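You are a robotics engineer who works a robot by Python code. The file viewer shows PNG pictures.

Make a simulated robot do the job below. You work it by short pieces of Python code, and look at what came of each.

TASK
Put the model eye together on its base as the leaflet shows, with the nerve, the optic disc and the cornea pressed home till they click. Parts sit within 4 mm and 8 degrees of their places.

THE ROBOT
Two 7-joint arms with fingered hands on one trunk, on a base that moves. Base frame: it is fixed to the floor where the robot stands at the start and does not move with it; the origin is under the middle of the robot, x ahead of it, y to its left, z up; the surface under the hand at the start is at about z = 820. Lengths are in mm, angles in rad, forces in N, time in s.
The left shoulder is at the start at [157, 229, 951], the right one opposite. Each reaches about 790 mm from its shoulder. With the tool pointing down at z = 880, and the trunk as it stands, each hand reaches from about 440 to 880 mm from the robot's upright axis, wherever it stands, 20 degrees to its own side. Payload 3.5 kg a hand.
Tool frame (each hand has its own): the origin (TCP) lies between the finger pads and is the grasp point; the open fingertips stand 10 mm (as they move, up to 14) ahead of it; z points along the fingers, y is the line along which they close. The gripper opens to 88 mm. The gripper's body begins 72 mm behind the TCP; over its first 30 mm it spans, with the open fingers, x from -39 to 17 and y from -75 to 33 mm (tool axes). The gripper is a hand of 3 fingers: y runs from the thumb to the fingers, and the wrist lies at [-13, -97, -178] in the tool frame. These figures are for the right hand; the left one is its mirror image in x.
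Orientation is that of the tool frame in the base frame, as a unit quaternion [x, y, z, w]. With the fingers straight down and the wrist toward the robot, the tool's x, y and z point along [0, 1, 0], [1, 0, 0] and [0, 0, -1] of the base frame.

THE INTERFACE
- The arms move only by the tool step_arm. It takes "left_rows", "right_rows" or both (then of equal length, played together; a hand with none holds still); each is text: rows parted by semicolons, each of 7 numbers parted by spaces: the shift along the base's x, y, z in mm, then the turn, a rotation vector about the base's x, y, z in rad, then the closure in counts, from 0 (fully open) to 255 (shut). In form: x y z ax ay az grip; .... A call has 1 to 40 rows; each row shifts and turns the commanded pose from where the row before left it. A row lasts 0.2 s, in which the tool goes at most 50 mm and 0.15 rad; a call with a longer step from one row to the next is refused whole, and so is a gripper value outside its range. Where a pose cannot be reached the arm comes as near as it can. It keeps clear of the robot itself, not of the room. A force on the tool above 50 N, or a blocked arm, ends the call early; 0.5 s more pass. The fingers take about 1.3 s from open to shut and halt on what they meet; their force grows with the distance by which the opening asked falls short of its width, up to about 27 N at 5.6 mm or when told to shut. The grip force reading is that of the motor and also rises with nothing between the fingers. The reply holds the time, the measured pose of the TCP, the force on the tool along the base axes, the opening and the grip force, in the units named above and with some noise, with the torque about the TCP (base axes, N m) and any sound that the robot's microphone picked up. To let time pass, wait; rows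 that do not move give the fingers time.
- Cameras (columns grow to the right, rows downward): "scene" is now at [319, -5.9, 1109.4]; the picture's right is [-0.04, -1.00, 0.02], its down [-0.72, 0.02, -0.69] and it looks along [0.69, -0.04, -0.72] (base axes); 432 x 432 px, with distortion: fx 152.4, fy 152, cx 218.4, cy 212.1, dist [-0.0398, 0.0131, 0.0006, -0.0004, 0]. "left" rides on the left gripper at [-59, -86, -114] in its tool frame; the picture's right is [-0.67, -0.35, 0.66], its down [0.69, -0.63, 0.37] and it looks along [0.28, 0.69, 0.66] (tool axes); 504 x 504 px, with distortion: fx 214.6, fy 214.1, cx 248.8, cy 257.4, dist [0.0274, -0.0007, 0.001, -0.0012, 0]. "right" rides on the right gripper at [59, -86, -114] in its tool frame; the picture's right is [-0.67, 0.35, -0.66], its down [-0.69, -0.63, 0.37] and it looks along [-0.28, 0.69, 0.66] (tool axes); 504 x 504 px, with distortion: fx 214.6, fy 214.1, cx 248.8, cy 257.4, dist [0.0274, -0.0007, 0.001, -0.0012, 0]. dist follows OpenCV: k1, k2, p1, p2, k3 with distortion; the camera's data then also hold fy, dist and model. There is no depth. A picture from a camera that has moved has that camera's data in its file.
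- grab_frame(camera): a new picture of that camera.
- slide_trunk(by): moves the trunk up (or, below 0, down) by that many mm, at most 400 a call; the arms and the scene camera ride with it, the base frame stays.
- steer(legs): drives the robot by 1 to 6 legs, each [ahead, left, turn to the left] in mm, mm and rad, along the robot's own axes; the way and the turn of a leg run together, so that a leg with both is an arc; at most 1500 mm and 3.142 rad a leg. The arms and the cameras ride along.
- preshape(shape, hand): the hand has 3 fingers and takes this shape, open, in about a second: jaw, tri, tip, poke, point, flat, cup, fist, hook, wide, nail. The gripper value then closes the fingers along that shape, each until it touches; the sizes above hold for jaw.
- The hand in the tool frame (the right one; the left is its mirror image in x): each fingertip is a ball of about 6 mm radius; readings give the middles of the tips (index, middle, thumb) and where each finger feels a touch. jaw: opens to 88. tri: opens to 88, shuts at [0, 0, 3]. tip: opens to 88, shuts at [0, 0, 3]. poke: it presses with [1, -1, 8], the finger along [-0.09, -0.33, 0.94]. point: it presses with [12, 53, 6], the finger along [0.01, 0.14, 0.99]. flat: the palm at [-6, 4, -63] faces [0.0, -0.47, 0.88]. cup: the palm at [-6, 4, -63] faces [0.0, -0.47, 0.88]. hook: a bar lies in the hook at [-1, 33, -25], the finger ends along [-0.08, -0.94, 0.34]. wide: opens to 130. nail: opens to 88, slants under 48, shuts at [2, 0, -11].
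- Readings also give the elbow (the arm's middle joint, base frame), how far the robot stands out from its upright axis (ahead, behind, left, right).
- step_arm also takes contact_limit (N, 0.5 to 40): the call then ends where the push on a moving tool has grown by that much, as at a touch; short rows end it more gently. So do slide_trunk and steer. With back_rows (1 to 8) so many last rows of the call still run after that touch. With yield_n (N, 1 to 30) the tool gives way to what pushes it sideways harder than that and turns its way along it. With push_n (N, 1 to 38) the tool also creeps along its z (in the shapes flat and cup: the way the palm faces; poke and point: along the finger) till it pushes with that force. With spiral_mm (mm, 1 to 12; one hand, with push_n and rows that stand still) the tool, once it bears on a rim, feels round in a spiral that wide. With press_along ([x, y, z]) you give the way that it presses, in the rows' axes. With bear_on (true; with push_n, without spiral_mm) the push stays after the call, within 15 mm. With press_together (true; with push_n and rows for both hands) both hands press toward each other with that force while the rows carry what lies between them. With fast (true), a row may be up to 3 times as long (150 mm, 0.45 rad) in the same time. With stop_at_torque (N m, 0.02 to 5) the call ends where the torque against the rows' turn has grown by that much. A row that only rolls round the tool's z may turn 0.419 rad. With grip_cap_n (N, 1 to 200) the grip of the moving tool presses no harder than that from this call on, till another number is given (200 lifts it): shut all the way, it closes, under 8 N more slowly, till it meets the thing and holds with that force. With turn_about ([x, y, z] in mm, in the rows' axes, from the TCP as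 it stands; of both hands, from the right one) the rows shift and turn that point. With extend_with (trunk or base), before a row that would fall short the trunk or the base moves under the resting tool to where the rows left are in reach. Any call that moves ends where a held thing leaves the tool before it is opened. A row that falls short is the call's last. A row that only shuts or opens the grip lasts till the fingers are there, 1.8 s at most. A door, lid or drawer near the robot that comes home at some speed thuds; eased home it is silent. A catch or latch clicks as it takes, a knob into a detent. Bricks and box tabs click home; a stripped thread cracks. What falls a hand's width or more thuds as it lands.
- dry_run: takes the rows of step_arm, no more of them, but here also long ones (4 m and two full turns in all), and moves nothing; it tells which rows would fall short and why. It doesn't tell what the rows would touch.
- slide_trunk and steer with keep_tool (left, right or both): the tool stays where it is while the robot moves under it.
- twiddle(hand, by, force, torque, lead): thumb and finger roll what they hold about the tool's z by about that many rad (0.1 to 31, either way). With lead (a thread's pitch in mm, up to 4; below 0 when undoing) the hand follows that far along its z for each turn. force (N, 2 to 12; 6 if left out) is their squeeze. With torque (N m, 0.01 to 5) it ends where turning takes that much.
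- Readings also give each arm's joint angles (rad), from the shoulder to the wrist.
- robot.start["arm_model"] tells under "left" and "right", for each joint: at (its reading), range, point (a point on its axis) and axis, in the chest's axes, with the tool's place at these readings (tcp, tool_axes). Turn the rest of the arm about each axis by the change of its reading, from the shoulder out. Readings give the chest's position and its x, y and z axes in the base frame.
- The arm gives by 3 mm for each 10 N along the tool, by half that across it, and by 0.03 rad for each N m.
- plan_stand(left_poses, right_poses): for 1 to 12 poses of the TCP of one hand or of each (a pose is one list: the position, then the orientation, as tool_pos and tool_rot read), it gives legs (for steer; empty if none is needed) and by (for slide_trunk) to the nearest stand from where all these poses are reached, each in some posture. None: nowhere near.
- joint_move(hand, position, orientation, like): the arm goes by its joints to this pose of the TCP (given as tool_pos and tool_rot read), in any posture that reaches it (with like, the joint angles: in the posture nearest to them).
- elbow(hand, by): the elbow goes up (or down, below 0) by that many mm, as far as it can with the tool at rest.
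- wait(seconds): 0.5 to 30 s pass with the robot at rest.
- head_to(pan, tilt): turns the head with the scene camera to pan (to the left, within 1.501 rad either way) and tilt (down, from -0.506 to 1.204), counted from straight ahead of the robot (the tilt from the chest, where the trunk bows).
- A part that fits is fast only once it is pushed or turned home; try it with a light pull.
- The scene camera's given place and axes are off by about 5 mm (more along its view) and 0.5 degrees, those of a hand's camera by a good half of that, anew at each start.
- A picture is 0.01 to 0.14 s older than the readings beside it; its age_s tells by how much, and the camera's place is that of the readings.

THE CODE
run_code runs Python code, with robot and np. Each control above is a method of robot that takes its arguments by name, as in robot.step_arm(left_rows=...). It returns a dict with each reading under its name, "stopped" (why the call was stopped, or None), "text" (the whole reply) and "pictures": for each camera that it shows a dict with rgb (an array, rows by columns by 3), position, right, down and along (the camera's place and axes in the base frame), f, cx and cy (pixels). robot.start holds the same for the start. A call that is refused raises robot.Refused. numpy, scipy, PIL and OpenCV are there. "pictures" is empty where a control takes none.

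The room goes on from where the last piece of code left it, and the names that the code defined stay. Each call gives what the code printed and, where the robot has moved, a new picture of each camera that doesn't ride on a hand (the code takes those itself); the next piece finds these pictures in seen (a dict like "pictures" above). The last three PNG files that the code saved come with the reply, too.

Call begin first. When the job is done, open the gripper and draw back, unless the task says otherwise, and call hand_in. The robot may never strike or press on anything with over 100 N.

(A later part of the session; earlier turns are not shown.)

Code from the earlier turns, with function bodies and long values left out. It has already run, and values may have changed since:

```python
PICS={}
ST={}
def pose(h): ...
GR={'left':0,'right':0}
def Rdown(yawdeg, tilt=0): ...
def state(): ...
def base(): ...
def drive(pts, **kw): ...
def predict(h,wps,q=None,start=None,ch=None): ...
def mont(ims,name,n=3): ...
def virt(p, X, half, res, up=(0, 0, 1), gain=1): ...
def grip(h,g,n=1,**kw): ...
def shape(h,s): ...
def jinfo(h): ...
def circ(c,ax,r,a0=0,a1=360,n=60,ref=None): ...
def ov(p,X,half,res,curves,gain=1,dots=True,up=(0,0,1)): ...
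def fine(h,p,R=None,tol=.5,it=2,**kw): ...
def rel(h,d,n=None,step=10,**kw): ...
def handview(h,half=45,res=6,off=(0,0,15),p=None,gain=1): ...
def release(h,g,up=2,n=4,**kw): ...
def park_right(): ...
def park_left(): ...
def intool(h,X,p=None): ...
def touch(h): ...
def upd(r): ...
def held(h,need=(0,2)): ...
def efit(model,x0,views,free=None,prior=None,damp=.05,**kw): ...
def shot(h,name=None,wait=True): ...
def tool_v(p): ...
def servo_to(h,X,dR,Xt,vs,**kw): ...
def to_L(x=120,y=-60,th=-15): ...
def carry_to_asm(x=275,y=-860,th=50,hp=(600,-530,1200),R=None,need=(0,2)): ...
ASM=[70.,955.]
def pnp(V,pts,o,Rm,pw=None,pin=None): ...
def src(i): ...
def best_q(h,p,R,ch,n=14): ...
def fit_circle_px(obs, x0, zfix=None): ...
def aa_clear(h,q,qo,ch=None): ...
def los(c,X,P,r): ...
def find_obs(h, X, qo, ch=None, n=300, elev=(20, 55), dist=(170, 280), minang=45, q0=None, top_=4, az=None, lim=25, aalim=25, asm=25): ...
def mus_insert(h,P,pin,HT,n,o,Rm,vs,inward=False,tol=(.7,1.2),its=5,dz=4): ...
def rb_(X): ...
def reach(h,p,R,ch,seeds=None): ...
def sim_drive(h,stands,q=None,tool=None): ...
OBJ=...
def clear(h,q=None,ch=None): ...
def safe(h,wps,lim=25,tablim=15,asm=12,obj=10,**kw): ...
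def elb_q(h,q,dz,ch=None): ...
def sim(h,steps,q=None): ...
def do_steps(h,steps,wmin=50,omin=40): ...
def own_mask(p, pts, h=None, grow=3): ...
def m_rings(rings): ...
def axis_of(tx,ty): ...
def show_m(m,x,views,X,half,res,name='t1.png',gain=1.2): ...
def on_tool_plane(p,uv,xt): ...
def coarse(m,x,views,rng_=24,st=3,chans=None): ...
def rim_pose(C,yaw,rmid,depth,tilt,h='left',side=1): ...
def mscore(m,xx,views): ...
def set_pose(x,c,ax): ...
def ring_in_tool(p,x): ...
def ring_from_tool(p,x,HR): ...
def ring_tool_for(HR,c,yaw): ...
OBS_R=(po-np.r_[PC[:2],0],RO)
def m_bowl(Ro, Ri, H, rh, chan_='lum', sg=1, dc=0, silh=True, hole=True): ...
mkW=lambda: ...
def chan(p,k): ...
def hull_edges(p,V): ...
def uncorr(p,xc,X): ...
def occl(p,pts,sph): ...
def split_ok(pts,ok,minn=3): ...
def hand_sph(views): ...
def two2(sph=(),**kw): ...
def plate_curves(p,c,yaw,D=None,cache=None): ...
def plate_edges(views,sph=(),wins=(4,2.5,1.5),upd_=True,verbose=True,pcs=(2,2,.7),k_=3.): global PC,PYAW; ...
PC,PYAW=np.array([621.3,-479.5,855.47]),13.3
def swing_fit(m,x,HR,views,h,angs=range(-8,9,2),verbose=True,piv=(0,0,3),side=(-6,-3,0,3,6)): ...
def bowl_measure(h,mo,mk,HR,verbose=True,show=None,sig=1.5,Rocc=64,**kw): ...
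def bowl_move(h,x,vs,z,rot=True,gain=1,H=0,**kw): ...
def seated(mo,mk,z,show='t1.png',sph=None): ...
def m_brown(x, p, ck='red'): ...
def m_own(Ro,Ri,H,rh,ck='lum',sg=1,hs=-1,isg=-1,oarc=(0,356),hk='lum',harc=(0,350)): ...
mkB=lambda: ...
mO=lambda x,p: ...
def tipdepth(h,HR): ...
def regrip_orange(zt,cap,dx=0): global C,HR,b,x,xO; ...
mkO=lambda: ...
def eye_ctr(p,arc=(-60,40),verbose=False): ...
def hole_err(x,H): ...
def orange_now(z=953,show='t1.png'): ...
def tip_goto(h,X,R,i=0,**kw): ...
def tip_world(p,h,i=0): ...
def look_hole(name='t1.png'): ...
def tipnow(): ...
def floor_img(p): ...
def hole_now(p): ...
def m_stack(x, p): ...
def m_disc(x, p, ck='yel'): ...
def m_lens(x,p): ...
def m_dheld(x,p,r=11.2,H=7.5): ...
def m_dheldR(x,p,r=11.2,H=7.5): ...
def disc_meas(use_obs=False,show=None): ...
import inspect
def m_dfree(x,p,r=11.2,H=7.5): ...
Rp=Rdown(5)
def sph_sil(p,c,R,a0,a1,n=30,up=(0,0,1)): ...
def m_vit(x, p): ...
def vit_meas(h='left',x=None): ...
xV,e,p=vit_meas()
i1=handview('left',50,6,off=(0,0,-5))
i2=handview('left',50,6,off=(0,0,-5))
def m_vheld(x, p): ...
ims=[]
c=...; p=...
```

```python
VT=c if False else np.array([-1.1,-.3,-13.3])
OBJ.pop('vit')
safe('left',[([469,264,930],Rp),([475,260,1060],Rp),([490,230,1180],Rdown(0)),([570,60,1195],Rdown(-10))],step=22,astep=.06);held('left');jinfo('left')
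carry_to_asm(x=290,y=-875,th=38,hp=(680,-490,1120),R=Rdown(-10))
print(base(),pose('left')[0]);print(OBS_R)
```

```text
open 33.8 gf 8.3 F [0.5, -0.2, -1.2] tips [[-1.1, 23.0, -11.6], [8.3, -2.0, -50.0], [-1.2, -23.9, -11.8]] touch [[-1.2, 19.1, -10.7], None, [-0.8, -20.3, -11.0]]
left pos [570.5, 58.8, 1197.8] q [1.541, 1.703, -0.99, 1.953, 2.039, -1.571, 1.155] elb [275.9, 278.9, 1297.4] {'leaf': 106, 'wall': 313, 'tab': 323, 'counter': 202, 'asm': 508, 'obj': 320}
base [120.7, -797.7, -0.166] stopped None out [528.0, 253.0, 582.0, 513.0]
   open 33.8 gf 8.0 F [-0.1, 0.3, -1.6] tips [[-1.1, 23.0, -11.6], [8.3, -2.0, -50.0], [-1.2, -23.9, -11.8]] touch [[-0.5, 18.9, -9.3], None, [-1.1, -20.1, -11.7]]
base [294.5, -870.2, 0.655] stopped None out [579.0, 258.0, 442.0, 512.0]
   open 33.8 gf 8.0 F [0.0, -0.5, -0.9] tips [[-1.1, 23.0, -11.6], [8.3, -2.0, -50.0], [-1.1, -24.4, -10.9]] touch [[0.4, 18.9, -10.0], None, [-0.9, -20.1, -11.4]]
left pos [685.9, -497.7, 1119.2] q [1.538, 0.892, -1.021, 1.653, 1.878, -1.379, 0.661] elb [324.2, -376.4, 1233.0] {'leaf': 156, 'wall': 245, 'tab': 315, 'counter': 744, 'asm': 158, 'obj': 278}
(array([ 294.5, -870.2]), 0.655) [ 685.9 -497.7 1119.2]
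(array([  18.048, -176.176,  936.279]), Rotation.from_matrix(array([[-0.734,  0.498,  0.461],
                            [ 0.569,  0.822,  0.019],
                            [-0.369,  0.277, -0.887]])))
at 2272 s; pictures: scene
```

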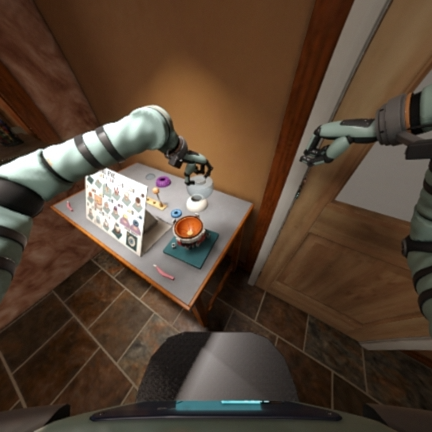

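```python
po,RO=OBS_R[0]+np.r_[PC[:2],0],OBS_R[1]
w,q=predict('right',[(po+[20,-30,130],RO),(po,RO)]);print(w,q.round(2))
safe('right',[(po+[20,-30,130],RO),(po,RO)]);jinfo('right')
Rp=Rdown(-10)
safe('left',[(np.r_[PC[:2],1070],Rp),(np.r_[PC[:2],1018],Rp)],step=15);held('left');jinfo('left')
def vit_asm(show=None):
    c0=pose('left')[0]-[0,0,15];vs=two2([(c0,50),(np.r_[PC[:2],939],63)],verbose=False);p=vs[0];pp,RR=tool_v(p);x0=np.r_[pp+RR.apply(VT),0,0]
    x=efit(m_vheld,x0,[p],wins=(4,2,1.5),gmin=1.2,verbose=False,prior=lambda x:np.tile((x[2]-x0[2])*.1,4));c,ax=ring_in_tool(p,x)
    cen=x[:3]-axis_of(x[3],x[4])*25.7
    print('knob',(x[:3]-np.r_[PC[:2],0]).round(1),'tilt',x[3:].round(1),'centre',(cen-np.r_[PC[:2],0]).round(1),'in tool',c.round(1),'eye',(eye_ctr(p)-PC[:2]).round(1),'PC',PC[:2].round(1));touch('left')
    if show: mont([ov(p,cen,80,4,[c[0] for c in m_vheld(x,p)]+[circ(np.r_[PC[:2],947.6],[0,0,1],51)],gain=1.3),ov(vs[1],(cen+np.r_[PC[:2],940])/2,80,4,[c[0] for c in m_vheld(x,vs[1])]+[sph_sil(vs[1],cen,44.6,-110,110),circ(np.r_[PC[:2],947.6],[0,0,1],54.5)],gain=1.3)],show,2)
    return x,vs
x,vs=vit_asm('t1.png')
```

```text
{'leaf': 277, 'wall': 110, 'tab': 124, 'counter': 1051, 'asm': 59, 'obj': 269, 'err': 0.001} [ 1.06  0.54 -1.33  2.22  0.92 -2.34  2.04]
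right pos [640.2, -654.0, 936.4] q [1.21, 0.559, -1.454, 2.241, 1.03, -2.361, 2.211] elb [745.8, -919.4, 1095.9] {'leaf': 276, 'wall': 138, 'tab': 126, 'counter': 1050, 'asm': 58, 'obj': 271}
   open 33.8 gf 8.2 F [-0.3, -0.1, -1.0] tips [[-1.1, 23.0, -11.6], [8.3, -2.0, -50.0], [-1.1, -24.4, -10.9]] touch [[0.0, 19.8, -10.6], None, [-0.2, -20.3, -10.4]]
left pos [623.8, -478.7, 1018.8] q [1.26, 1.049, -1.028, 1.911, 1.648, -1.204, 0.663] elb [257.7, -352.3, 1179.6] {'leaf': 90, 'wall': 309, 'tab': 213, 'counter': 700, 'asm': 53, 'obj': 209}
knob [   1.5   -2.1 1030.2] tilt [1.1 1.5] centre [   1.    -2.7 1004.6] in tool [ -1.1  -0.1 -11.4] eye [ 0.5 -0.3] PC [ 622.8 -477.2]
   open 33.8 gf 8.2 F [0.0, 0.3, -1.5] tips [[-1.1, 23.0, -11.6], [8.3, -2.0, -50.0], [-1.1, -24.4, -10.9]] touch [[0.4, 18.3, -10.1], None, [-0.7, -20.2, -11.4]]
at 2278 s; pictures: scene, t1.png
```

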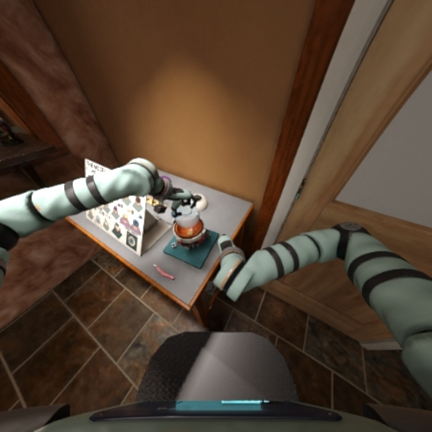

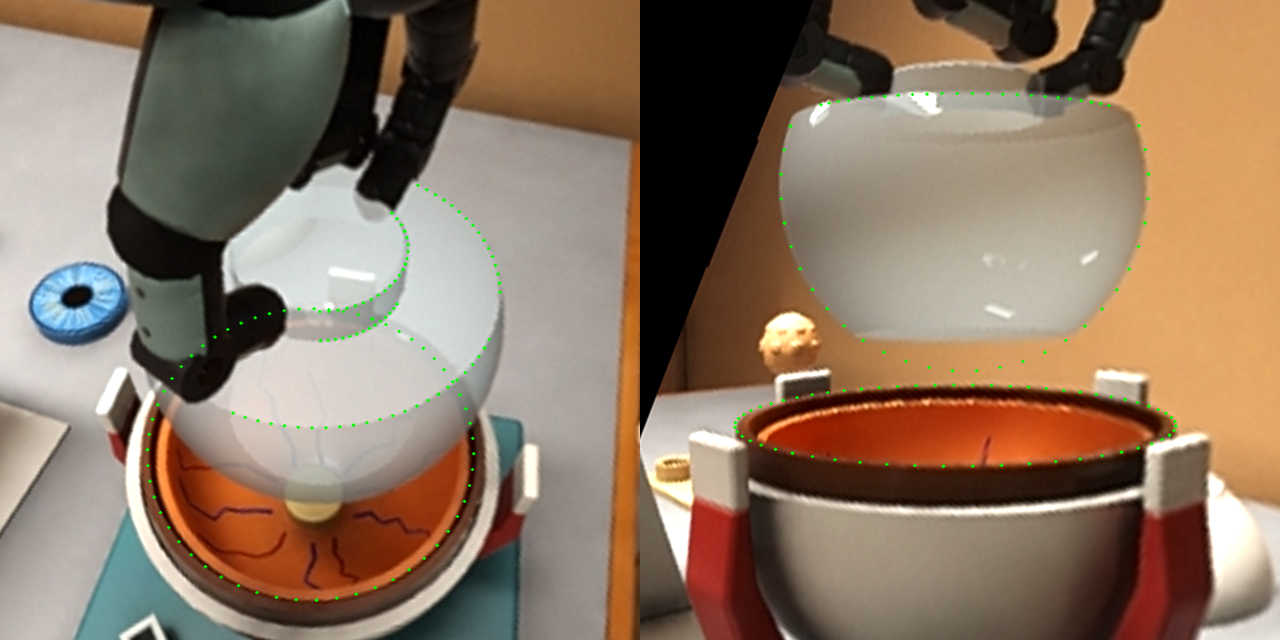

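```python
r=bowl_move('left',x,vs,1003,H=25.7,step=5);x,vs=vit_asm()
r=bowl_move('left',x,vs,978,H=25.7,step=4,gain=.8,rot=False);x,vs=vit_asm('t1.png')
```

```text
knob [  -0.3    0.5 1003.5] tilt [0.1 0.7] centre [ -0.3   0.2 977.8] in tool [ -1.5   1.8 -11.6] eye [ 0.8 -0. ] PC [ 622.9 -477.5]
   open 33.8 gf 8.1 F [-0.6, -0.5, -1.7] tips [[-1.1, 23.0, -11.6], [8.3, -2.0, -50.0], [-1.1, -24.4, -10.9]] touch [[-0.6, 19.6, -10.7], None, [-0.8, -20.0, -10.9]]
knob [ -1.1   0.1 977. ] tilt [0.2 1.5] centre [ -1.2  -0.6 951.3] in tool [  0.1   1.7 -11.3] eye [1.2 1.8] PC [ 623.1 -476.7]
   open 33.8 gf 7.7 F [0.7, 0.0, -1.8] tips [[-1.1, 23.0, -11.6], [8.3, -2.0, -50.0], [-1.1, -24.4, -10.9]] touch [[-1.0, 19.0, -10.2], None, [-1.3, -19.5, -11.6]]
at 2283 s; pictures: scene, t1.png
```

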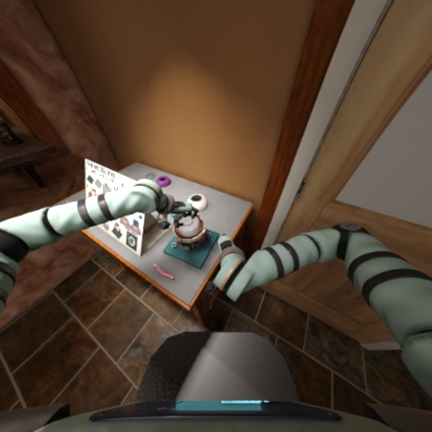

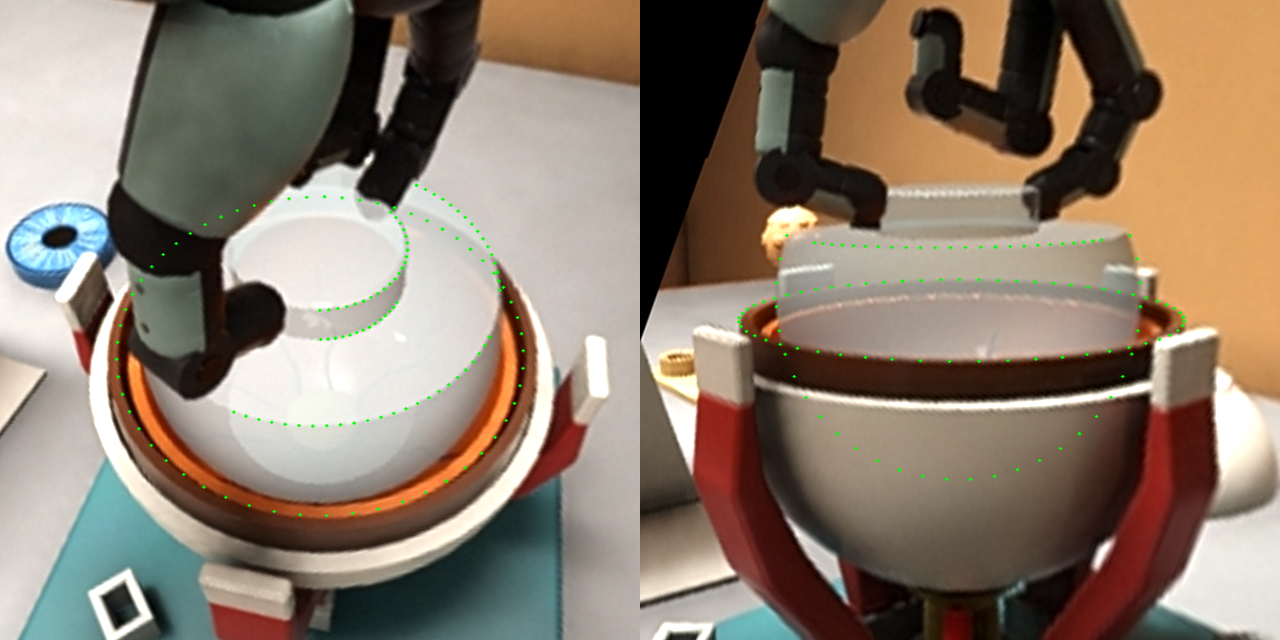

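```python
r=rel('left',[1,.5,-16],step=1.5,contact_limit=2.5);x,vs=vit_asm('t1.png')
upd(robot.wait(seconds=1));print(ST['left_mean force'])
```

```text
STOPPED: stopped in row 11 (left hand): the force on the tool changed by as much as was asked; the commanded pose now lies on the row's line, as far along as the tool got
knob [  0.5   0.2 965.9] tilt [-0.1  1.8] centre [  0.5  -0.7 940.2] in tool [  0.3   1.1 -13.5] eye [ 0.8 -0.1] PC [ 622.5 -476.7]
   open 33.5 gf 7.8 F [-0.3, -0.8, -0.7] tips [[-1.1, 23.0, -11.6], [8.3, -2.0, -50.0], [-1.1, -24.4, -10.9]] touch [[0.1, 18.9, -9.5], None, [-1.2, -20.1, -11.1]]
[0.11, -0.23, 0.2]
at 2287 s; pictures: scene, t1.png
```

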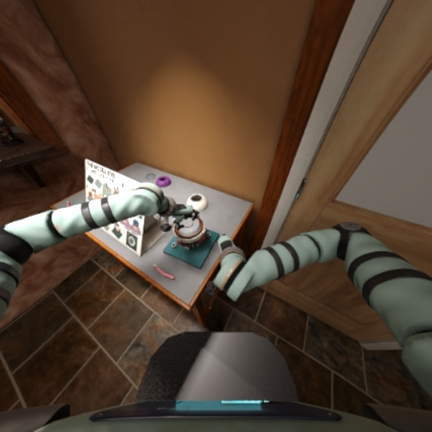

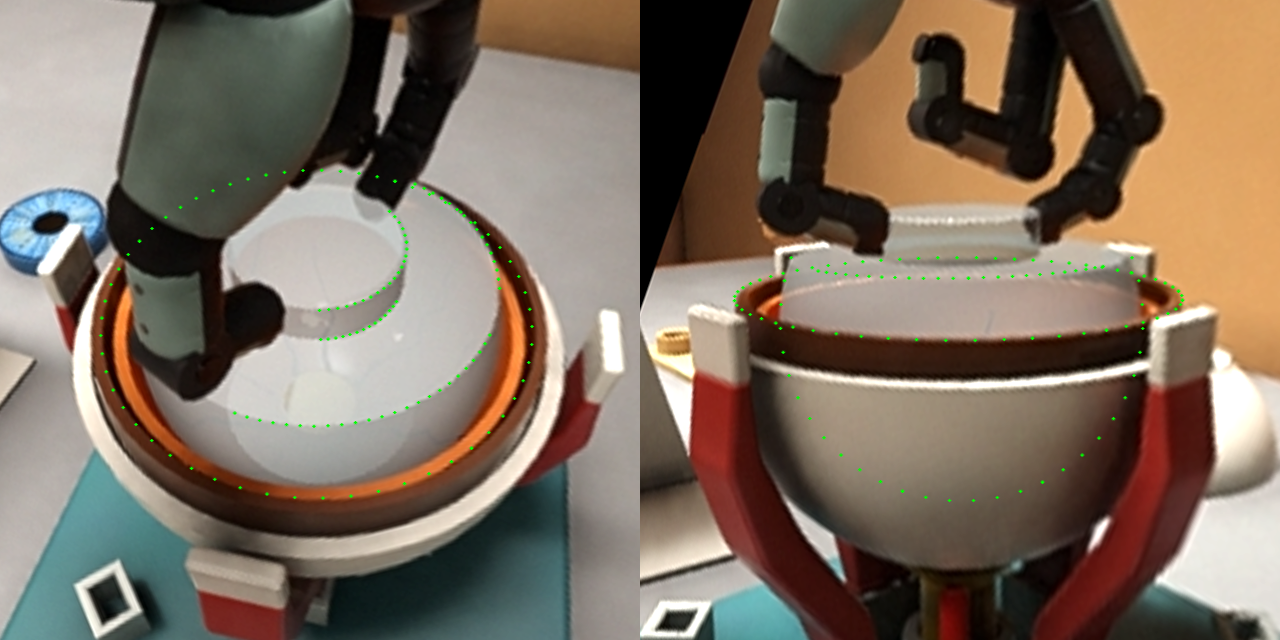

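```python
GR['left']=165;r=release('left',110,up=2,n=6);touch('left')
r=rel('left',[0,0,40],step=5,contact_limit=3);touch('left')
vs=two2([(np.r_[PC[:2],939],63)],verbose=False)
def m_vseat(x,p):
    ax=axis_of(x[3],x[4]);c=np.array(x[:3]);v=p['position']-c;v=v-ax*(v@ax)
    return [(circ(c,ax,19.8,-60,60,20,v),'lum',1),(circ(c,ax,19.8,120,240,20,v),'lum',0),(circ(c-ax*9.3,ax,19.8,-50,50,14,v),'lum',-1),(circ(c-ax*9.3,ax,41.2,-55,55,24,v),'lum',1),(circ(c-ax*9.3,ax,41.2,110,250,24,v),'lum',0)]
x=efit(m_vseat,np.r_[PC[:2],966,0,0],vs,wins=(4,2,1.5),gmin=1.5);print((x[:3]-np.r_[PC[:2],0]).round(1),x[3:])
mont([ov(p,np.r_[PC[:2],950],70,4.5,[c[0] for c in m_vseat(x,p)],gain=1.2) for p in vs],'t1.png',2)
```

```text
open 49.6 gf 0.0 F [0.8, -0.5, -0.1] tips [[0.0, 30.3, -10.4], [8.0, -3.0, -40.5], [0.1, -31.3, -9.8]] touch None
   open 49.6 gf 0.0 F [-0.8, -0.7, -1.1] tips [[-0.3, 30.2, -9.4], [8.0, -3.0, -40.5], [0.1, -31.3, -9.8]] touch None
fit [ 623.88 -477.3   965.93   -0.02   -0.1 ] n 200 med 0.17 sd [0.06 0.08 0.07 0.14 0.14]
[  0.7  -0.4 965.9] [-0.017 -0.097]
at 2291 s; pictures: scene, t1.png
```

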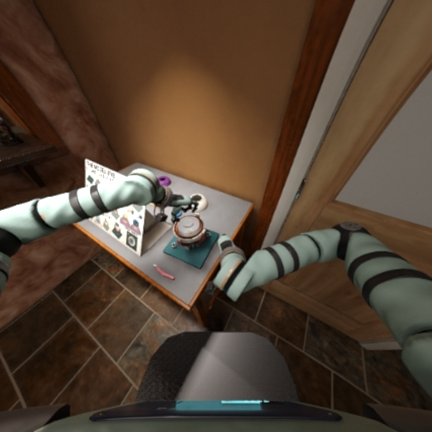

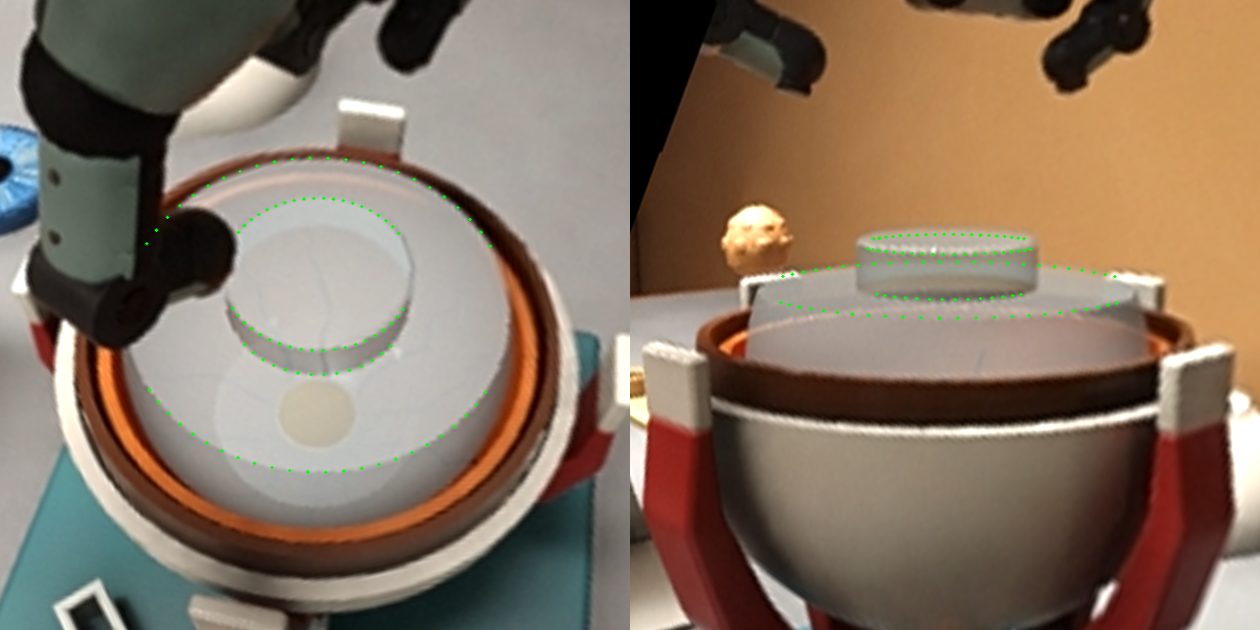

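```python
ASM[1]=968.
def leaveL():
    safe('right',[(pose('right')[0]+[20,-30,130],pose('right')[1])]);park_right()
    p=pose('left')[0];safe('left',[(np.r_[p[:2],1080],pose('left')[1]),([540,-510,1170],Rdown(10,10))],asm=0);park_left()
leaveL();to_L();upd(robot.head_to(pan=.3,tilt=.6));print(base())
shape('left','wide');grip('left',35,n=3);state();print(ST['left_opening'],ST['left_fingertips'])
for yw in (-60,-45,-32,-15,0):
    w,q=predict('left',[([700,100,1200],Rdown(yw,5)),([835,10,1000],Rdown(yw)),([840,5,835],Rdown(yw))]);print(yw,w,q.round(2))
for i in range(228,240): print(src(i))
```

```text
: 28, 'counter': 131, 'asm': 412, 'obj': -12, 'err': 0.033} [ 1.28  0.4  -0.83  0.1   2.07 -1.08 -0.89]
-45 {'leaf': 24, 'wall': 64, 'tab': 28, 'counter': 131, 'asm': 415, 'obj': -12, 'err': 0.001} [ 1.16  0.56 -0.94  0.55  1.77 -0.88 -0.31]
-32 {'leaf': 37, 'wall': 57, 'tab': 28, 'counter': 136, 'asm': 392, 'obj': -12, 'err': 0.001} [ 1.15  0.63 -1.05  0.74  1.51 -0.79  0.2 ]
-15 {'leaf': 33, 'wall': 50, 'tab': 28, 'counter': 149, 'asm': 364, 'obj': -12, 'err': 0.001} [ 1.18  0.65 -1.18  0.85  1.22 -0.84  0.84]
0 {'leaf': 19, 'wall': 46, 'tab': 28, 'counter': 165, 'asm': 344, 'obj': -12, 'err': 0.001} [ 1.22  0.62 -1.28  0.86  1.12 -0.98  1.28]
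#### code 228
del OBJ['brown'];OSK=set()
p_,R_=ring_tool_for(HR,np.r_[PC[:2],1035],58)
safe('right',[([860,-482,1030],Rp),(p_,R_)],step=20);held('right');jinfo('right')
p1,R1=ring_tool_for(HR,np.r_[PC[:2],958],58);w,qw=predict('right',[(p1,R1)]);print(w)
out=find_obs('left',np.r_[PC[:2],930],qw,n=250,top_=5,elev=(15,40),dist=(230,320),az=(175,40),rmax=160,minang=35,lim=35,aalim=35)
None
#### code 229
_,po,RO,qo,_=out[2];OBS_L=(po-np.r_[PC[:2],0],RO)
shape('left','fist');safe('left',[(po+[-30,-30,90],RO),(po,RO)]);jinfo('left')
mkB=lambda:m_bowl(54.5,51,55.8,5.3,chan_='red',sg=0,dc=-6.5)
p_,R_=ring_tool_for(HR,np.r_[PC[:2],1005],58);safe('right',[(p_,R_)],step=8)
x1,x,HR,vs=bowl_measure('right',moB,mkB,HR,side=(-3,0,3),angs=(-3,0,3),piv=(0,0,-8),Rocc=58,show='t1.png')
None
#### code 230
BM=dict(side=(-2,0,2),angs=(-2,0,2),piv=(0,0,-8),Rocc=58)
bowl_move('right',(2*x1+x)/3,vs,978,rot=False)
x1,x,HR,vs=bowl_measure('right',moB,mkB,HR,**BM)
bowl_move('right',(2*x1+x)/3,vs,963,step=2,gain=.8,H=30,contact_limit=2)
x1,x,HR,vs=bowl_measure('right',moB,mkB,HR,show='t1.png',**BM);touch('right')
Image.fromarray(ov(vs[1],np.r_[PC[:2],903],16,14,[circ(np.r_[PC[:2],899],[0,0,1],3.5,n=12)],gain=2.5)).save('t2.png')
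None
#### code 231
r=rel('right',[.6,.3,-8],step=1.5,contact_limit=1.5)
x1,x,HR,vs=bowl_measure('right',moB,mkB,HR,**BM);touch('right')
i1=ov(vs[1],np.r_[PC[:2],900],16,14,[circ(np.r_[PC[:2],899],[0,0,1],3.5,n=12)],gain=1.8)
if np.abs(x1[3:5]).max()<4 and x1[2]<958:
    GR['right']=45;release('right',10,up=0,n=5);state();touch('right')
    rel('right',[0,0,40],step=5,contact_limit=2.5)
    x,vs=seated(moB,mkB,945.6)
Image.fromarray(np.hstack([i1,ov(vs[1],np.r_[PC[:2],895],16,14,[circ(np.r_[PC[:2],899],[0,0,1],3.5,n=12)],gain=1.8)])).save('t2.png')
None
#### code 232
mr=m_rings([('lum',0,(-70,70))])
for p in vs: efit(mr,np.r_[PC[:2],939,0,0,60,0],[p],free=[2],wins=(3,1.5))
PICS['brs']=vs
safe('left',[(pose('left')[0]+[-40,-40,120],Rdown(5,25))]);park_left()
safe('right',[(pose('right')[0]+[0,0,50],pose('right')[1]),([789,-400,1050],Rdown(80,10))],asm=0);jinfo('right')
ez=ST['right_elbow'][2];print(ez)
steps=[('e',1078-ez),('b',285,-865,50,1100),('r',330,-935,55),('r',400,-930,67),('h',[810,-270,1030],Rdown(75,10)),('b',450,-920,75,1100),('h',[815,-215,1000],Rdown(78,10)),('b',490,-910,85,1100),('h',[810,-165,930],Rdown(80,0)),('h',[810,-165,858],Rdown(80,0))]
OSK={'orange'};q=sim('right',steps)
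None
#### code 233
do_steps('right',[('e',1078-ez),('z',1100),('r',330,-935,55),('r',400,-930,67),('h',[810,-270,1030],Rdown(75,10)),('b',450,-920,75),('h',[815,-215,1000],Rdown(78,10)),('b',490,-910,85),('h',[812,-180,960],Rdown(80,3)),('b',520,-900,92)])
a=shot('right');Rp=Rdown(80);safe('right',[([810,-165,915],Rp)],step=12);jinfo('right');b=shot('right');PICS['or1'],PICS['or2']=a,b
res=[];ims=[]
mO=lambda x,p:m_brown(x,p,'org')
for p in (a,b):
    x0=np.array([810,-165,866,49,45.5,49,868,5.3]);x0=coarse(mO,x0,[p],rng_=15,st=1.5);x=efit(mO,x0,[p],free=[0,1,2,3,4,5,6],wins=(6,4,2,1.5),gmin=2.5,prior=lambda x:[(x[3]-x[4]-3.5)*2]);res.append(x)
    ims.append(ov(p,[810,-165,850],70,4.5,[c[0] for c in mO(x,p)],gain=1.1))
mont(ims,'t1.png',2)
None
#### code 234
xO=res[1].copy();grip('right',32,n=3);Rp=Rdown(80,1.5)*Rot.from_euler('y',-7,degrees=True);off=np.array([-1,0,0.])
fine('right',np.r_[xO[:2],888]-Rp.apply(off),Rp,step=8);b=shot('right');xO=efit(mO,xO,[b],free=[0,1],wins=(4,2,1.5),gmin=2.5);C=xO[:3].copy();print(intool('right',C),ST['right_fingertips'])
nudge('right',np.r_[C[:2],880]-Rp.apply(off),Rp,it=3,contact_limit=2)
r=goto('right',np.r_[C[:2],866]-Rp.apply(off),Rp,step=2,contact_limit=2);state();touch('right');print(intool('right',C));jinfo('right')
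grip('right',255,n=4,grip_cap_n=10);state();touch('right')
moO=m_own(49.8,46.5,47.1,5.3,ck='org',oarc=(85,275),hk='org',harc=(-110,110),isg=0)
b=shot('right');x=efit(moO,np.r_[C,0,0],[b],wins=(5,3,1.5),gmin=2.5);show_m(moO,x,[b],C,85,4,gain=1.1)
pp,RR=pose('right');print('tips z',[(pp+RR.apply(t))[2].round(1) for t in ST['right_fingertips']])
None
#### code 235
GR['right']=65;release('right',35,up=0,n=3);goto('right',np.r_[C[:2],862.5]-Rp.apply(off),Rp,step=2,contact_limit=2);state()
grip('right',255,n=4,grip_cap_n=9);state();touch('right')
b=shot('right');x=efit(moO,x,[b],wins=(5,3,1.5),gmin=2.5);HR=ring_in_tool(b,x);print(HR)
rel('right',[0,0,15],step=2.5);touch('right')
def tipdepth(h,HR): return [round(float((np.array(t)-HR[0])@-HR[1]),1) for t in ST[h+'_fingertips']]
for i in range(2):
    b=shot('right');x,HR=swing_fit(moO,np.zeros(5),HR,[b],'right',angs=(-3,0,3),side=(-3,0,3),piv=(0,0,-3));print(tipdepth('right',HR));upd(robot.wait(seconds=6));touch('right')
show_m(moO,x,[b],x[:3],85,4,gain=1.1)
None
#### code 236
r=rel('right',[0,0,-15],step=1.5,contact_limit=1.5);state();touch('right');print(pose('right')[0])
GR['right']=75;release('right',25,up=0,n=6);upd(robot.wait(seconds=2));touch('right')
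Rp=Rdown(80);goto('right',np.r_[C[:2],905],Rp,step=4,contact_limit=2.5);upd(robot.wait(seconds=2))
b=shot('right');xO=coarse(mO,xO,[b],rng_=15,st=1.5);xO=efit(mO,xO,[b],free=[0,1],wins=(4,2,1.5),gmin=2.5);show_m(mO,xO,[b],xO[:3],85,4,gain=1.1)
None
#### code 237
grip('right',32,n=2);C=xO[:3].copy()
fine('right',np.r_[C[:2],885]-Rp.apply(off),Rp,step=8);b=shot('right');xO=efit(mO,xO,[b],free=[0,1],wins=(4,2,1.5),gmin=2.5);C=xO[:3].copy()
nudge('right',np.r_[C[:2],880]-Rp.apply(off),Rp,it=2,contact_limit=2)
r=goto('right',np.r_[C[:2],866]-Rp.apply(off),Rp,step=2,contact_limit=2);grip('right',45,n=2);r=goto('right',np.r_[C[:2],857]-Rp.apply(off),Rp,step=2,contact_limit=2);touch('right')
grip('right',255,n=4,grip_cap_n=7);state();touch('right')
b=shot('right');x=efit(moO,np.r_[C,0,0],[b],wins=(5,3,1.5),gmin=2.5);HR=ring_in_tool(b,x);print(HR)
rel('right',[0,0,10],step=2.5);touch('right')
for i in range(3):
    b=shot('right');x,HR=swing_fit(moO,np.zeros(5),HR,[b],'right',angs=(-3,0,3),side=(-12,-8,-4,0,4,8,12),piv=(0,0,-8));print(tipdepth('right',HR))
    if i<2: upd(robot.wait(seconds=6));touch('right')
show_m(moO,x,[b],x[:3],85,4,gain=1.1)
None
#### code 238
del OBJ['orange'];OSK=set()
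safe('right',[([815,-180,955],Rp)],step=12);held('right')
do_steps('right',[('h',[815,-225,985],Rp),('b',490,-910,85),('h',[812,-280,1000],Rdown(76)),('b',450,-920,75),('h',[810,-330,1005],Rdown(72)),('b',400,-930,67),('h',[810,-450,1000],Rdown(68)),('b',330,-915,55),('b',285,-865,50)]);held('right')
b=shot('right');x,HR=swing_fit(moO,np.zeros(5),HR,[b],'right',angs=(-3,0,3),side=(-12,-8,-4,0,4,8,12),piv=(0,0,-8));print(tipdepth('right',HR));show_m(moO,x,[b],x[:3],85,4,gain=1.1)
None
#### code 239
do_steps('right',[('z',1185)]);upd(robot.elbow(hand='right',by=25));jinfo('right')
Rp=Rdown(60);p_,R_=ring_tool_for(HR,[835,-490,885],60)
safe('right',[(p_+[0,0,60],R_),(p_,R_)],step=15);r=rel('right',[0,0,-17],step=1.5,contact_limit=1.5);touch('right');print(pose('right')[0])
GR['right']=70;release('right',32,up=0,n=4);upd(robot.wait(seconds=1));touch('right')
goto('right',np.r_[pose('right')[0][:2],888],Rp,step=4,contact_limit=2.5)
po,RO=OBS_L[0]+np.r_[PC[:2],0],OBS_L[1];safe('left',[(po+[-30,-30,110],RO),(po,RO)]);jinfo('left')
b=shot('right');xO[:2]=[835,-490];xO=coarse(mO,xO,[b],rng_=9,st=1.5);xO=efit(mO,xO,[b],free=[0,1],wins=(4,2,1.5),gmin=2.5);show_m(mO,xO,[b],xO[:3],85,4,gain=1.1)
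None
at 2313 s; pictures: scene
```

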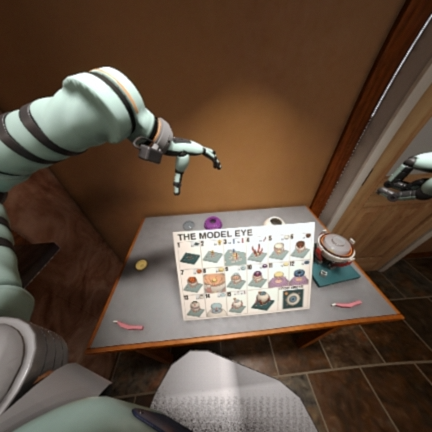

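```python
print(base(),ST['chest position'],ST['left_opening'],ST['left_fingertips'])
OSK={'purple'}
for st in [(120,-60,-15),(140,-20,-18),(140,20,-22),(160,40,-25)]:
    print(st);q=sim('left',[('r',*st),('h',[720,100,1200],Rdown(-32,5)),('h',[835,10,1000],Rdown(-32)),('h',[840,5,835],Rdown(-32))])
```

```text
(array([120.6, -63.6]), -0.25) [121.4, -61.1, 1189.8] 111.0 [[-4.9, 61.6, -5.1], [9.0, 61.6, -4.8], [0.1, -61.9, -5.9]]
(120, -60, -15)
r [ 120.  -60.  -15. 1190.] [ 578.   -5. 1230.] {'leaf': 125, 'wall': 327, 'tab': 325, 'asm': 444, 'obj': 307} err 0 [ 1.61  1.49 -0.84  2.18  2.01 -1.42  1.1 ] elb [ 440.  359. 1294.]
h [ 120.  -60.  -15. 1190.] [ 720.  100. 1200.] {'leaf': 121, 'wall': 165, 'tab': 323, 'asm': 462, 'obj': 305} err 0.0 [ 1.46  1.48 -0.9   1.71  1.99 -1.42  0.76] elb [ 444.  364. 1270.]
h [ 120.  -60.  -15. 1190.] [ 835.   10. 1000.] {'leaf': 101, 'wall': 62, 'tab': 192, 'asm': 420, 'obj': 165} err 0.001 [ 1.32  0.9  -1.04  1.12  1.63 -1.14  0.51] elb [ 526.  240. 1171.]
h [ 120.  -60.  -15. 1190.] [840.   5. 835.] {'leaf': 40, 'wall': 57, 'tab': 28, 'asm': 392, 'obj': 68} err 0.0 [ 1.14  0.65 -1.06  0.77  1.5  -0.79  0.22] elb [ 517.  192. 1089.]
(140, -20, -18)
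r [ 140.  -20.  -18. 1190.] [ 600.   11. 1230.] {'leaf': 125, 'wall': 305, 'tab': 325, 'asm': 447, 'obj': 308} err 0 [ 1.61  1.49 -0.84  2.18  2.01 -1.42  1.1 ] elb [ 481.  381. 1294.]
h [ 140.  -20.  -18. 1190.] [ 720.  100. 1200.] {'leaf': 126, 'wall': 165, 'tab': 323, 'asm': 472, 'obj': 309} err 0.0 [ 1.49  1.52 -0.92  1.85  1.96 -1.44  0.93] elb [ 476.  394. 1277.]
h [ 140.  -20.  -18. 1190.] [ 835.   10. 1000.] {'leaf': 129, 'wall': 61, 'tab': 193, 'asm': 420, 'obj': 165} err 0.0 [ 1.31  0.96 -1.06  1.28  1.55 -1.16  0.72] elb [ 557.  276. 1174.]
h [ 140.  -20.  -18. 1190.] [840.   5. 835.] {'leaf': 83, 'wall': 57, 'tab': 28, 'asm': 392, 'obj': 69} err 0.0 [ 1.11  0.74 -1.12  1.    1.33 -0.81  0.53] elb [ 547.  238. 1091.]
(140, 20, -22)
r [ 140.   20.  -22. 1190.] [ 601.   18. 1230.] {'leaf': 125, 'wall': 306, 'tab': 325, 'asm': 448, 'obj': 308} err 0 [ 1.61  1.49 -0.84  2.18  2.01 -1.42  1.1 ] elb [ 508.  397. 1294.]
h [ 140.   20.  -22. 1190.] [ 720.  100. 1200.] {'leaf': 129, 'wall': 165, 'tab': 323, 'asm': 481, 'obj': 311} err 0.0 [ 1.51  1.54 -0.94  1.9   1.93 -1.48  1.05] elb [ 502.  411. 1281.]
h [ 140.   20.  -22. 1190.] [ 835.   10. 1000.] {'leaf': 137, 'wall': 61, 'tab': 193, 'asm': 420, 'obj': 165} err 0.0 [ 1.31  0.99 -1.08  1.32  1.52 -1.17  0.82] elb [ 575.  292. 1176.]
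h [ 140.   20.  -22. 1190.] [840.   5. 835.] {'leaf': 102, 'wall': 57, 'tab': 28, 'asm': 392, 'obj': 68} err 0.0 [ 1.1   0.76 -1.14  1.04  1.27 -0.82  0.67] elb [ 564.  257. 1093.]
(160, 40, -25)
r [ 160.   40.  -25. 1190.] [ 620.   14. 1230.] {'leaf': 125, 'wall': 286, 'tab': 325, 'asm': 447, 'obj': 306} err 0 [ 1.61  1.49 -0.84  2.18  2.01 -1.42  1.1 ] elb [ 548.  397. 1294.]
h [ 160.   40.  -25. 1190.] [ 720.  100. 1200.] {'leaf': 136, 'wall': 165, 'tab': 324, 'asm': 479, 'obj': 309} err 0.0 [ 1.52  1.6  -0.94  2.01  1.93 -1.5   1.17] elb [ 527.  425. 1287.]
h [ 160.   40.  -25. 1190.] [ 835.   10. 1000.] {'leaf': 137, 'wall': 61, 'tab': 193, 'asm': 420, 'obj': 165} err 0.0 [ 1.29  1.07 -1.1   1.47  1.48 -1.2   0.97] elb [ 603.  313. 1182.]
h [ 160.   40.  -25. 1190.] [840.   5. 835.] {'leaf': 127, 'wall': 57, 'tab': 28, 'asm': 392, 'obj': 68} err 0.0 [ 1.07  0.85 -1.16  1.21  1.17 -0.86  0.89] elb [ 594.  282. 1097.]
at 2313 s; pictures: none, as the robot has not moved
```

```python
drive([('m',125,-15),('t',-18)]);state();print(base(),clear('left'),clear('right'))
Rp=Rdown(-32)
safe('left',[([720,100,1200],Rdown(-32,5)),([800,30,1020],Rdown(-32,8)),([800,20,930],Rdown(-32,15))]);jinfo('left');a=shot('left')
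safe('left',[([838,5,915],Rp)]);jinfo('left');b=shot('left');PICS['pu1'],PICS['pu2']=a,b
print(a['position'],b['position'])
mont([virt(p,[840,5,838],65,5,gain=1.5)[0] for p in (a,b)],'t1.png',2)
```

```text
base [126.2, -11.8, -0.319] stopped None out [501.0, 250.0, 548.0, 568.0]
(array([126.2, -11.7]), -0.317) {'leaf': 126, 'wall': 319, 'tab': 326, 'counter': 165, 'asm': 463, 'obj': 317} {'leaf': 171, 'wall': 458, 'tab': 317, 'counter': 588, 'asm': 297, 'obj': 355}
left pos [798.9, 19.4, 929.0] q [1.005, 1.03, -1.011, 1.562, 0.944, -0.792, 0.974] elb [512.9, 331.4, 1121.9] {'leaf': 80, 'wall': 100, 'tab': 122, 'counter': 58, 'asm': 415, 'obj': 104}
left pos [839.0, 4.3, 915.7] q [1.227, 0.822, -1.112, 1.096, 1.44, -0.963, 0.606] elb [543.2, 253.6, 1136.3] {'leaf': 94, 'wall': 61, 'tab': 112, 'counter': 140, 'asm': 396, 'obj': 101}
[ 669.976   28.101 1018.733] [ 732.463   -2.36  1031.413]
at 2322 s; pictures: scene, t1.png
```

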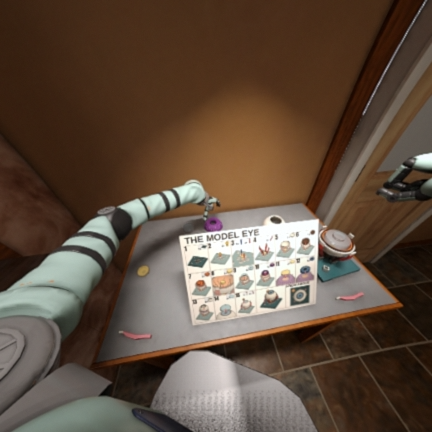

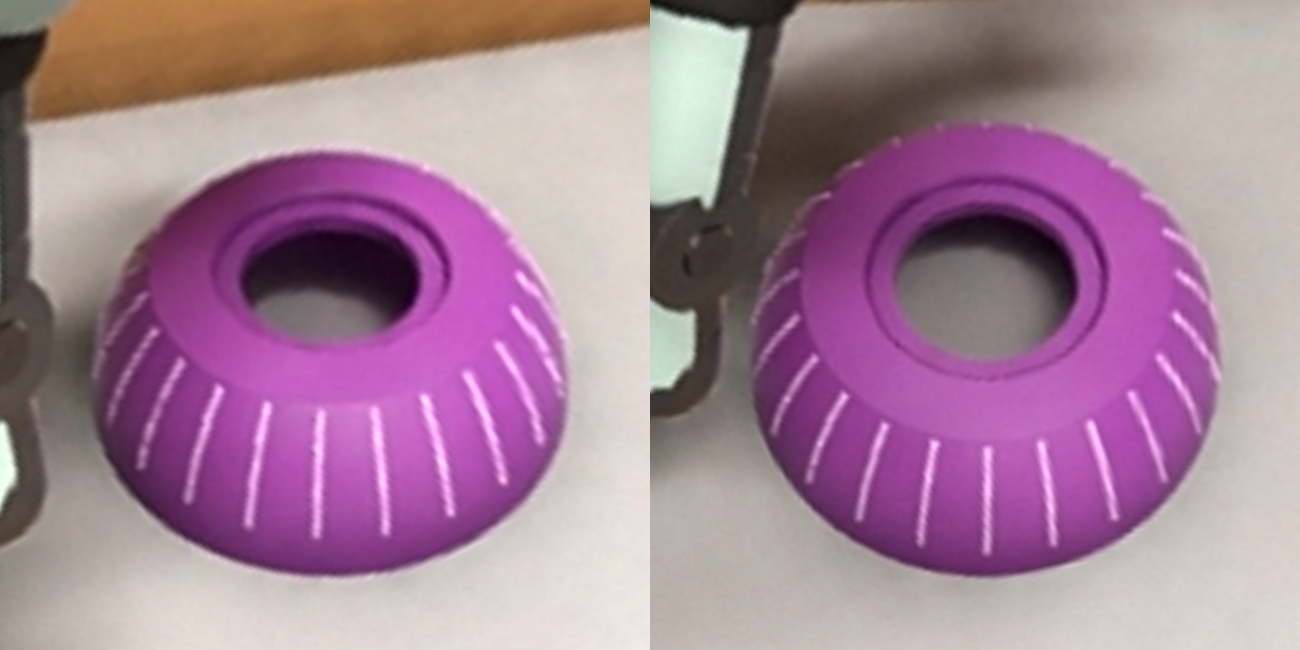

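```python
def m_pur0(x,p):
    # cx,cy,rb, zt,rrec, zh,rh, zs,rs, zc,R
    v=p['position']-np.r_[x[:2],0];v[2]=0;Z=[0,0,1];c=lambda z:np.r_[x[:2],z]
    return [(circ(c(820.2),Z,x[2],-55,55,30,v),'lum',-1),(circ(c(x[3]),Z,x[4],90,270,30,v),'lum',-1),(circ(c(x[5]),Z,x[6],-75,75,24,v),'lum',0),(circ(c(x[5]),Z,x[6],120,240,20,v),'lum',-1),(circ(c(x[7]),Z,x[8],-80,80,30,v),'lum',1),(sph_sil(p,c(x[9]),x[10],95,130,10),'lum',-1),(sph_sil(p,c(x[9]),x[10],230,265,10),'lum',-1)]
x0=np.array([840,5,49,858,22,854,17,853,36,820,49.5])
mont([ov(p,[840,5,838],65,5,[c[0] for c in m_pur0(x0,p)],gain=1.5) for p in (a,b)],'t0.png',2)
```

```text
at 2322 s; pictures: t0.png
```

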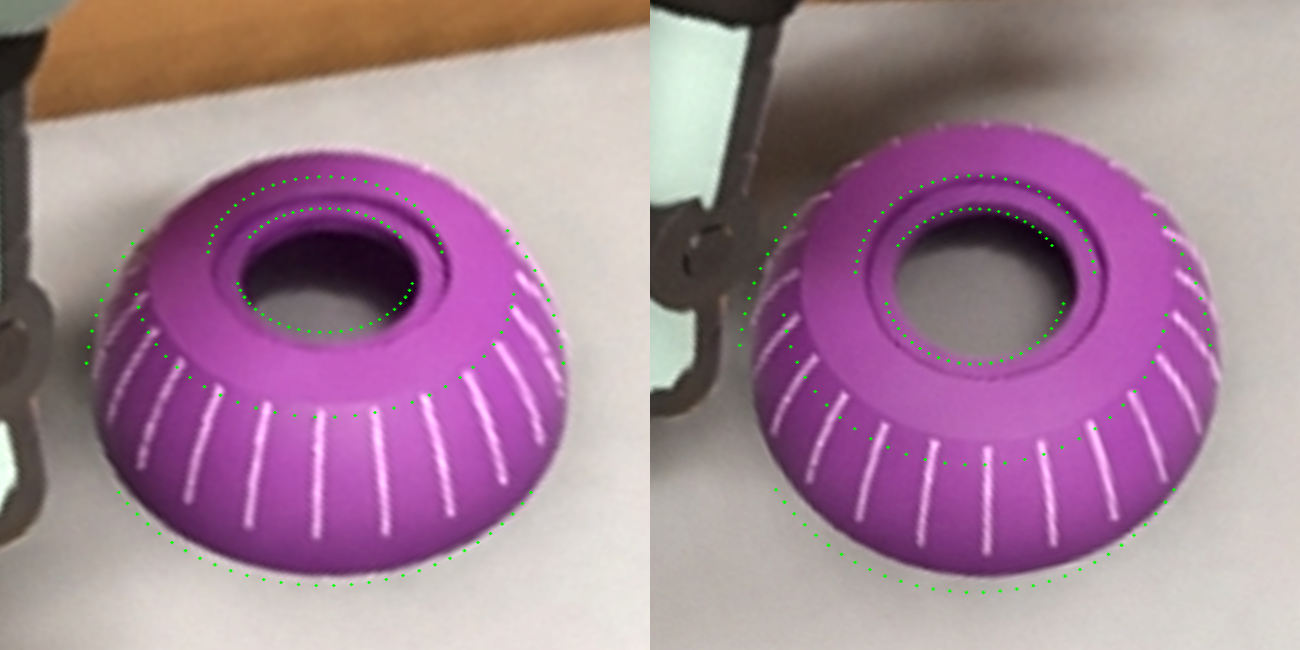

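```python
_chan2=chan
def chan(p,k):
    if k=='pur':
        if '_cpur' not in p: f=p['rgb'].astype(np.float32);p['_cpur']=150*(np.minimum(f[...,0],f[...,2])-f[...,1])/(f.mean(2)+40)
        return p['_cpur']
    if k=='blu':
        if '_cblu' not in p: f=p['rgb'].astype(np.float32);p['_cblu']=150*(f[...,2]-f[...,0])/(f.mean(2)+40)
        return p['_cblu']
    return _chan2(p,k)
def m_pur0(x,p):
    # cx,cy,rb, zt,rrec, zh,rh, zs,rs, zc,R
    v=p['position']-np.r_[x[:2],0];v[2]=0;Z=[0,0,1];c=lambda z:np.r_[x[:2],z]
    return [(circ(c(820.2),Z,x[2],-55,55,30,v),'pur',1),(circ(c(x[3]),Z,x[4],70,290,30,v),'lum',-1),(circ(c(x[5]),Z,x[6],-75,75,24,v),'pur',-1),(circ(c(x[5]),Z,x[6],120,240,20,v),'lum',-1),(circ(c(x[7]),Z,x[8],-80,80,30,v),'lum',1),(sph_sil(p,c(x[9]),x[10],85,120,10),'pur',1),(sph_sil(p,c(x[9]),x[10],240,275,10),'pur',1)]
x0=np.array([841,4,48,854,22,851,17,853,34,820,48.])
xs=[]
for p in (a,b):
    x=efit(m_pur0,x0,[p],wins=(4,3,2,1.5),gmin=1.5,free=[0,1,2,3,4,5,6,7,8,10],prior=lambda x:[(x[2]-x[10])*2]);xs.append(x)
mont([ov(p,[840,5,838],65,5,[c[0] for c in m_pur0(x,p)],gain=1.5) for p,x in zip((a,b),xs)],'t0.png',2)
```

```text
fit [841.46   3.54  48.43 851.82  23.31 849.89  17.27 853.47  34.93 820.    48.36] n 148 med 0.14 sd [0.3  0.09 0.26 0.41 0.18 0.32 0.12 0.84 0.34 0.15]
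fit [843.64   3.13  49.24 851.92  23.45 849.63  17.4  852.97  34.93 820.    48.54] n 166 med 0.11 sd [0.44 0.06 0.38 0.77 0.17 0.73 0.1  0.87 0.21 0.12]
at 2322 s; pictures: t0.png
```

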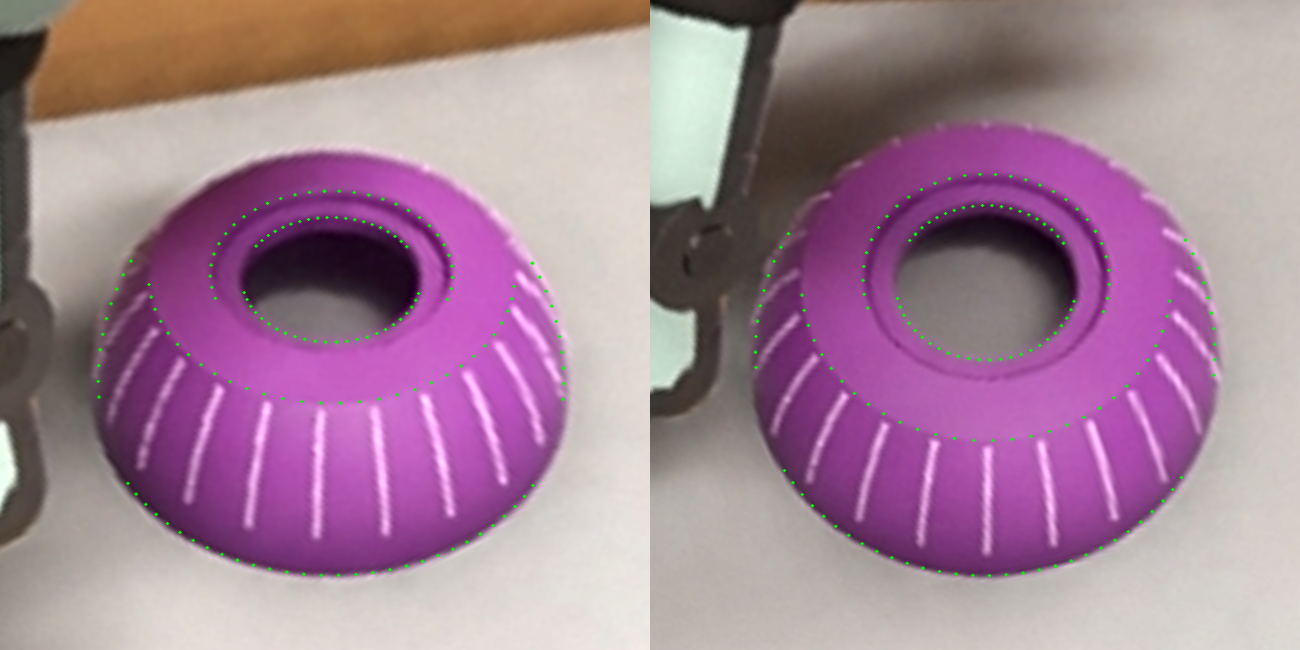

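```python
xP=xs[1].copy();xP[2]=49
def m_pur(x,p):
    # x: base centre, tilt
    ax=axis_of(x[3],x[4]);c=np.array(x[:3]);v=p['position']-c;el=v@ax/np.linalg.norm(v);v=v-ax*(v@ax)
    if el>.55:
        a0,a1=(-5,60) if p['cam']=='left' else (-60,5)
        s0,s1=(-30,110) if p['cam']=='left' else (-110,30)
        return [(circ(c,ax,49,a0-15,a1,24,v),'pur',1),(circ(c+ax*31.8,ax,23.4,70,290,30,v),'lum',-1),(circ(c+ax*29.5,ax,17.35,120,240,20,v),'lum',-1),(circ(c+ax*29.5,ax,17.35,-70,70,20,v),'lum',0),(circ(c+ax*32.8,ax,34.9,s0,s1,30,v),'lum',1)]
    return [(circ(c,ax,49,-60,60,30,v),'pur',1),(circ(c+ax*32.8,ax,34.9,130,230,20,v),'pur',1),(sph_sil(p,c-ax*.5,48.8,100,125,10),'pur',1),(sph_sil(p,c-ax*.5,48.8,235,260,10),'pur',1)]
off=np.array([1.,0,0]);xq=np.r_[xP[:2],820.2,0,0]
fine('left',np.r_[xq[:2],865]-Rp.apply(off),Rp,step=8,contact_limit=3)
for i in range(3):
    p=shot('left');xq=efit(m_pur,xq,[p],free=[0,1],wins=(4,2,1.5),gmin=1.5,verbose=False);e=intool('left',xq[:3]);print(xq[:2].round(1),e.round(1))
    if np.abs(e[:2]-off[:2]).max()<.8: break
    rel('left',Rp.apply(np.r_[(e[:2]-off[:2])*.7,0]),step=2)
r=rel('left',[0,0,-30],step=4,contact_limit=2.5);jinfo('left')
r=rel('left',[0,0,-20],step=1.5,contact_limit=2.5);state();touch('left');jinfo('left')
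p=shot('left');xq=efit(m_pur,xq,[p],free=[0,1],wins=(4,2,1.5),gmin=1.5,verbose=False);print(intool('left',xq[:3]).round(1))
mont([ov(p,xq[:3]+[0,0,15],80,4,[c[0] for c in m_pur(xq,p)],gain=1.4)],'t1.png',1)
```

```text
[843.1   3.9] [ 1.1 -1.  44.6]
[842.4   2.4] [-0.5  0.6 44.3]
[842.4   4.5] [ 3.3 -1.2 45.4]
left pos [843.1, 5.1, 834.5] q [1.141, 0.668, -1.105, 0.852, 1.396, -0.798, 0.422] elb [539.6, 223.0, 1094.1] {'leaf': 68, 'wall': 57, 'tab': 30, 'counter': 159, 'asm': 392, 'obj': 68}
STOPPED: stopped in row 11 (left hand): the force on the tool changed by as much as was asked; the commanded pose now lies on the row's line, as far along as the tool got
   open 111.4 gf 0.1 F [-1.2, -0.3, 0.2] tips [[-4.9, 61.6, -5.1], [9.0, 61.6, -4.8], [0.1, -61.9, -5.9]] touch None
left pos [843.3, 5.5, 821.7] q [1.129, 0.641, -1.1, 0.805, 1.396, -0.768, 0.38] elb [533.8, 214.2, 1089.8] {'leaf': 64, 'wall': 56, 'tab': 17, 'counter': 164, 'asm': 393, 'obj': 66}
[-2.4  1.   1.5]
at 2336 s; pictures: scene, t1.png
```

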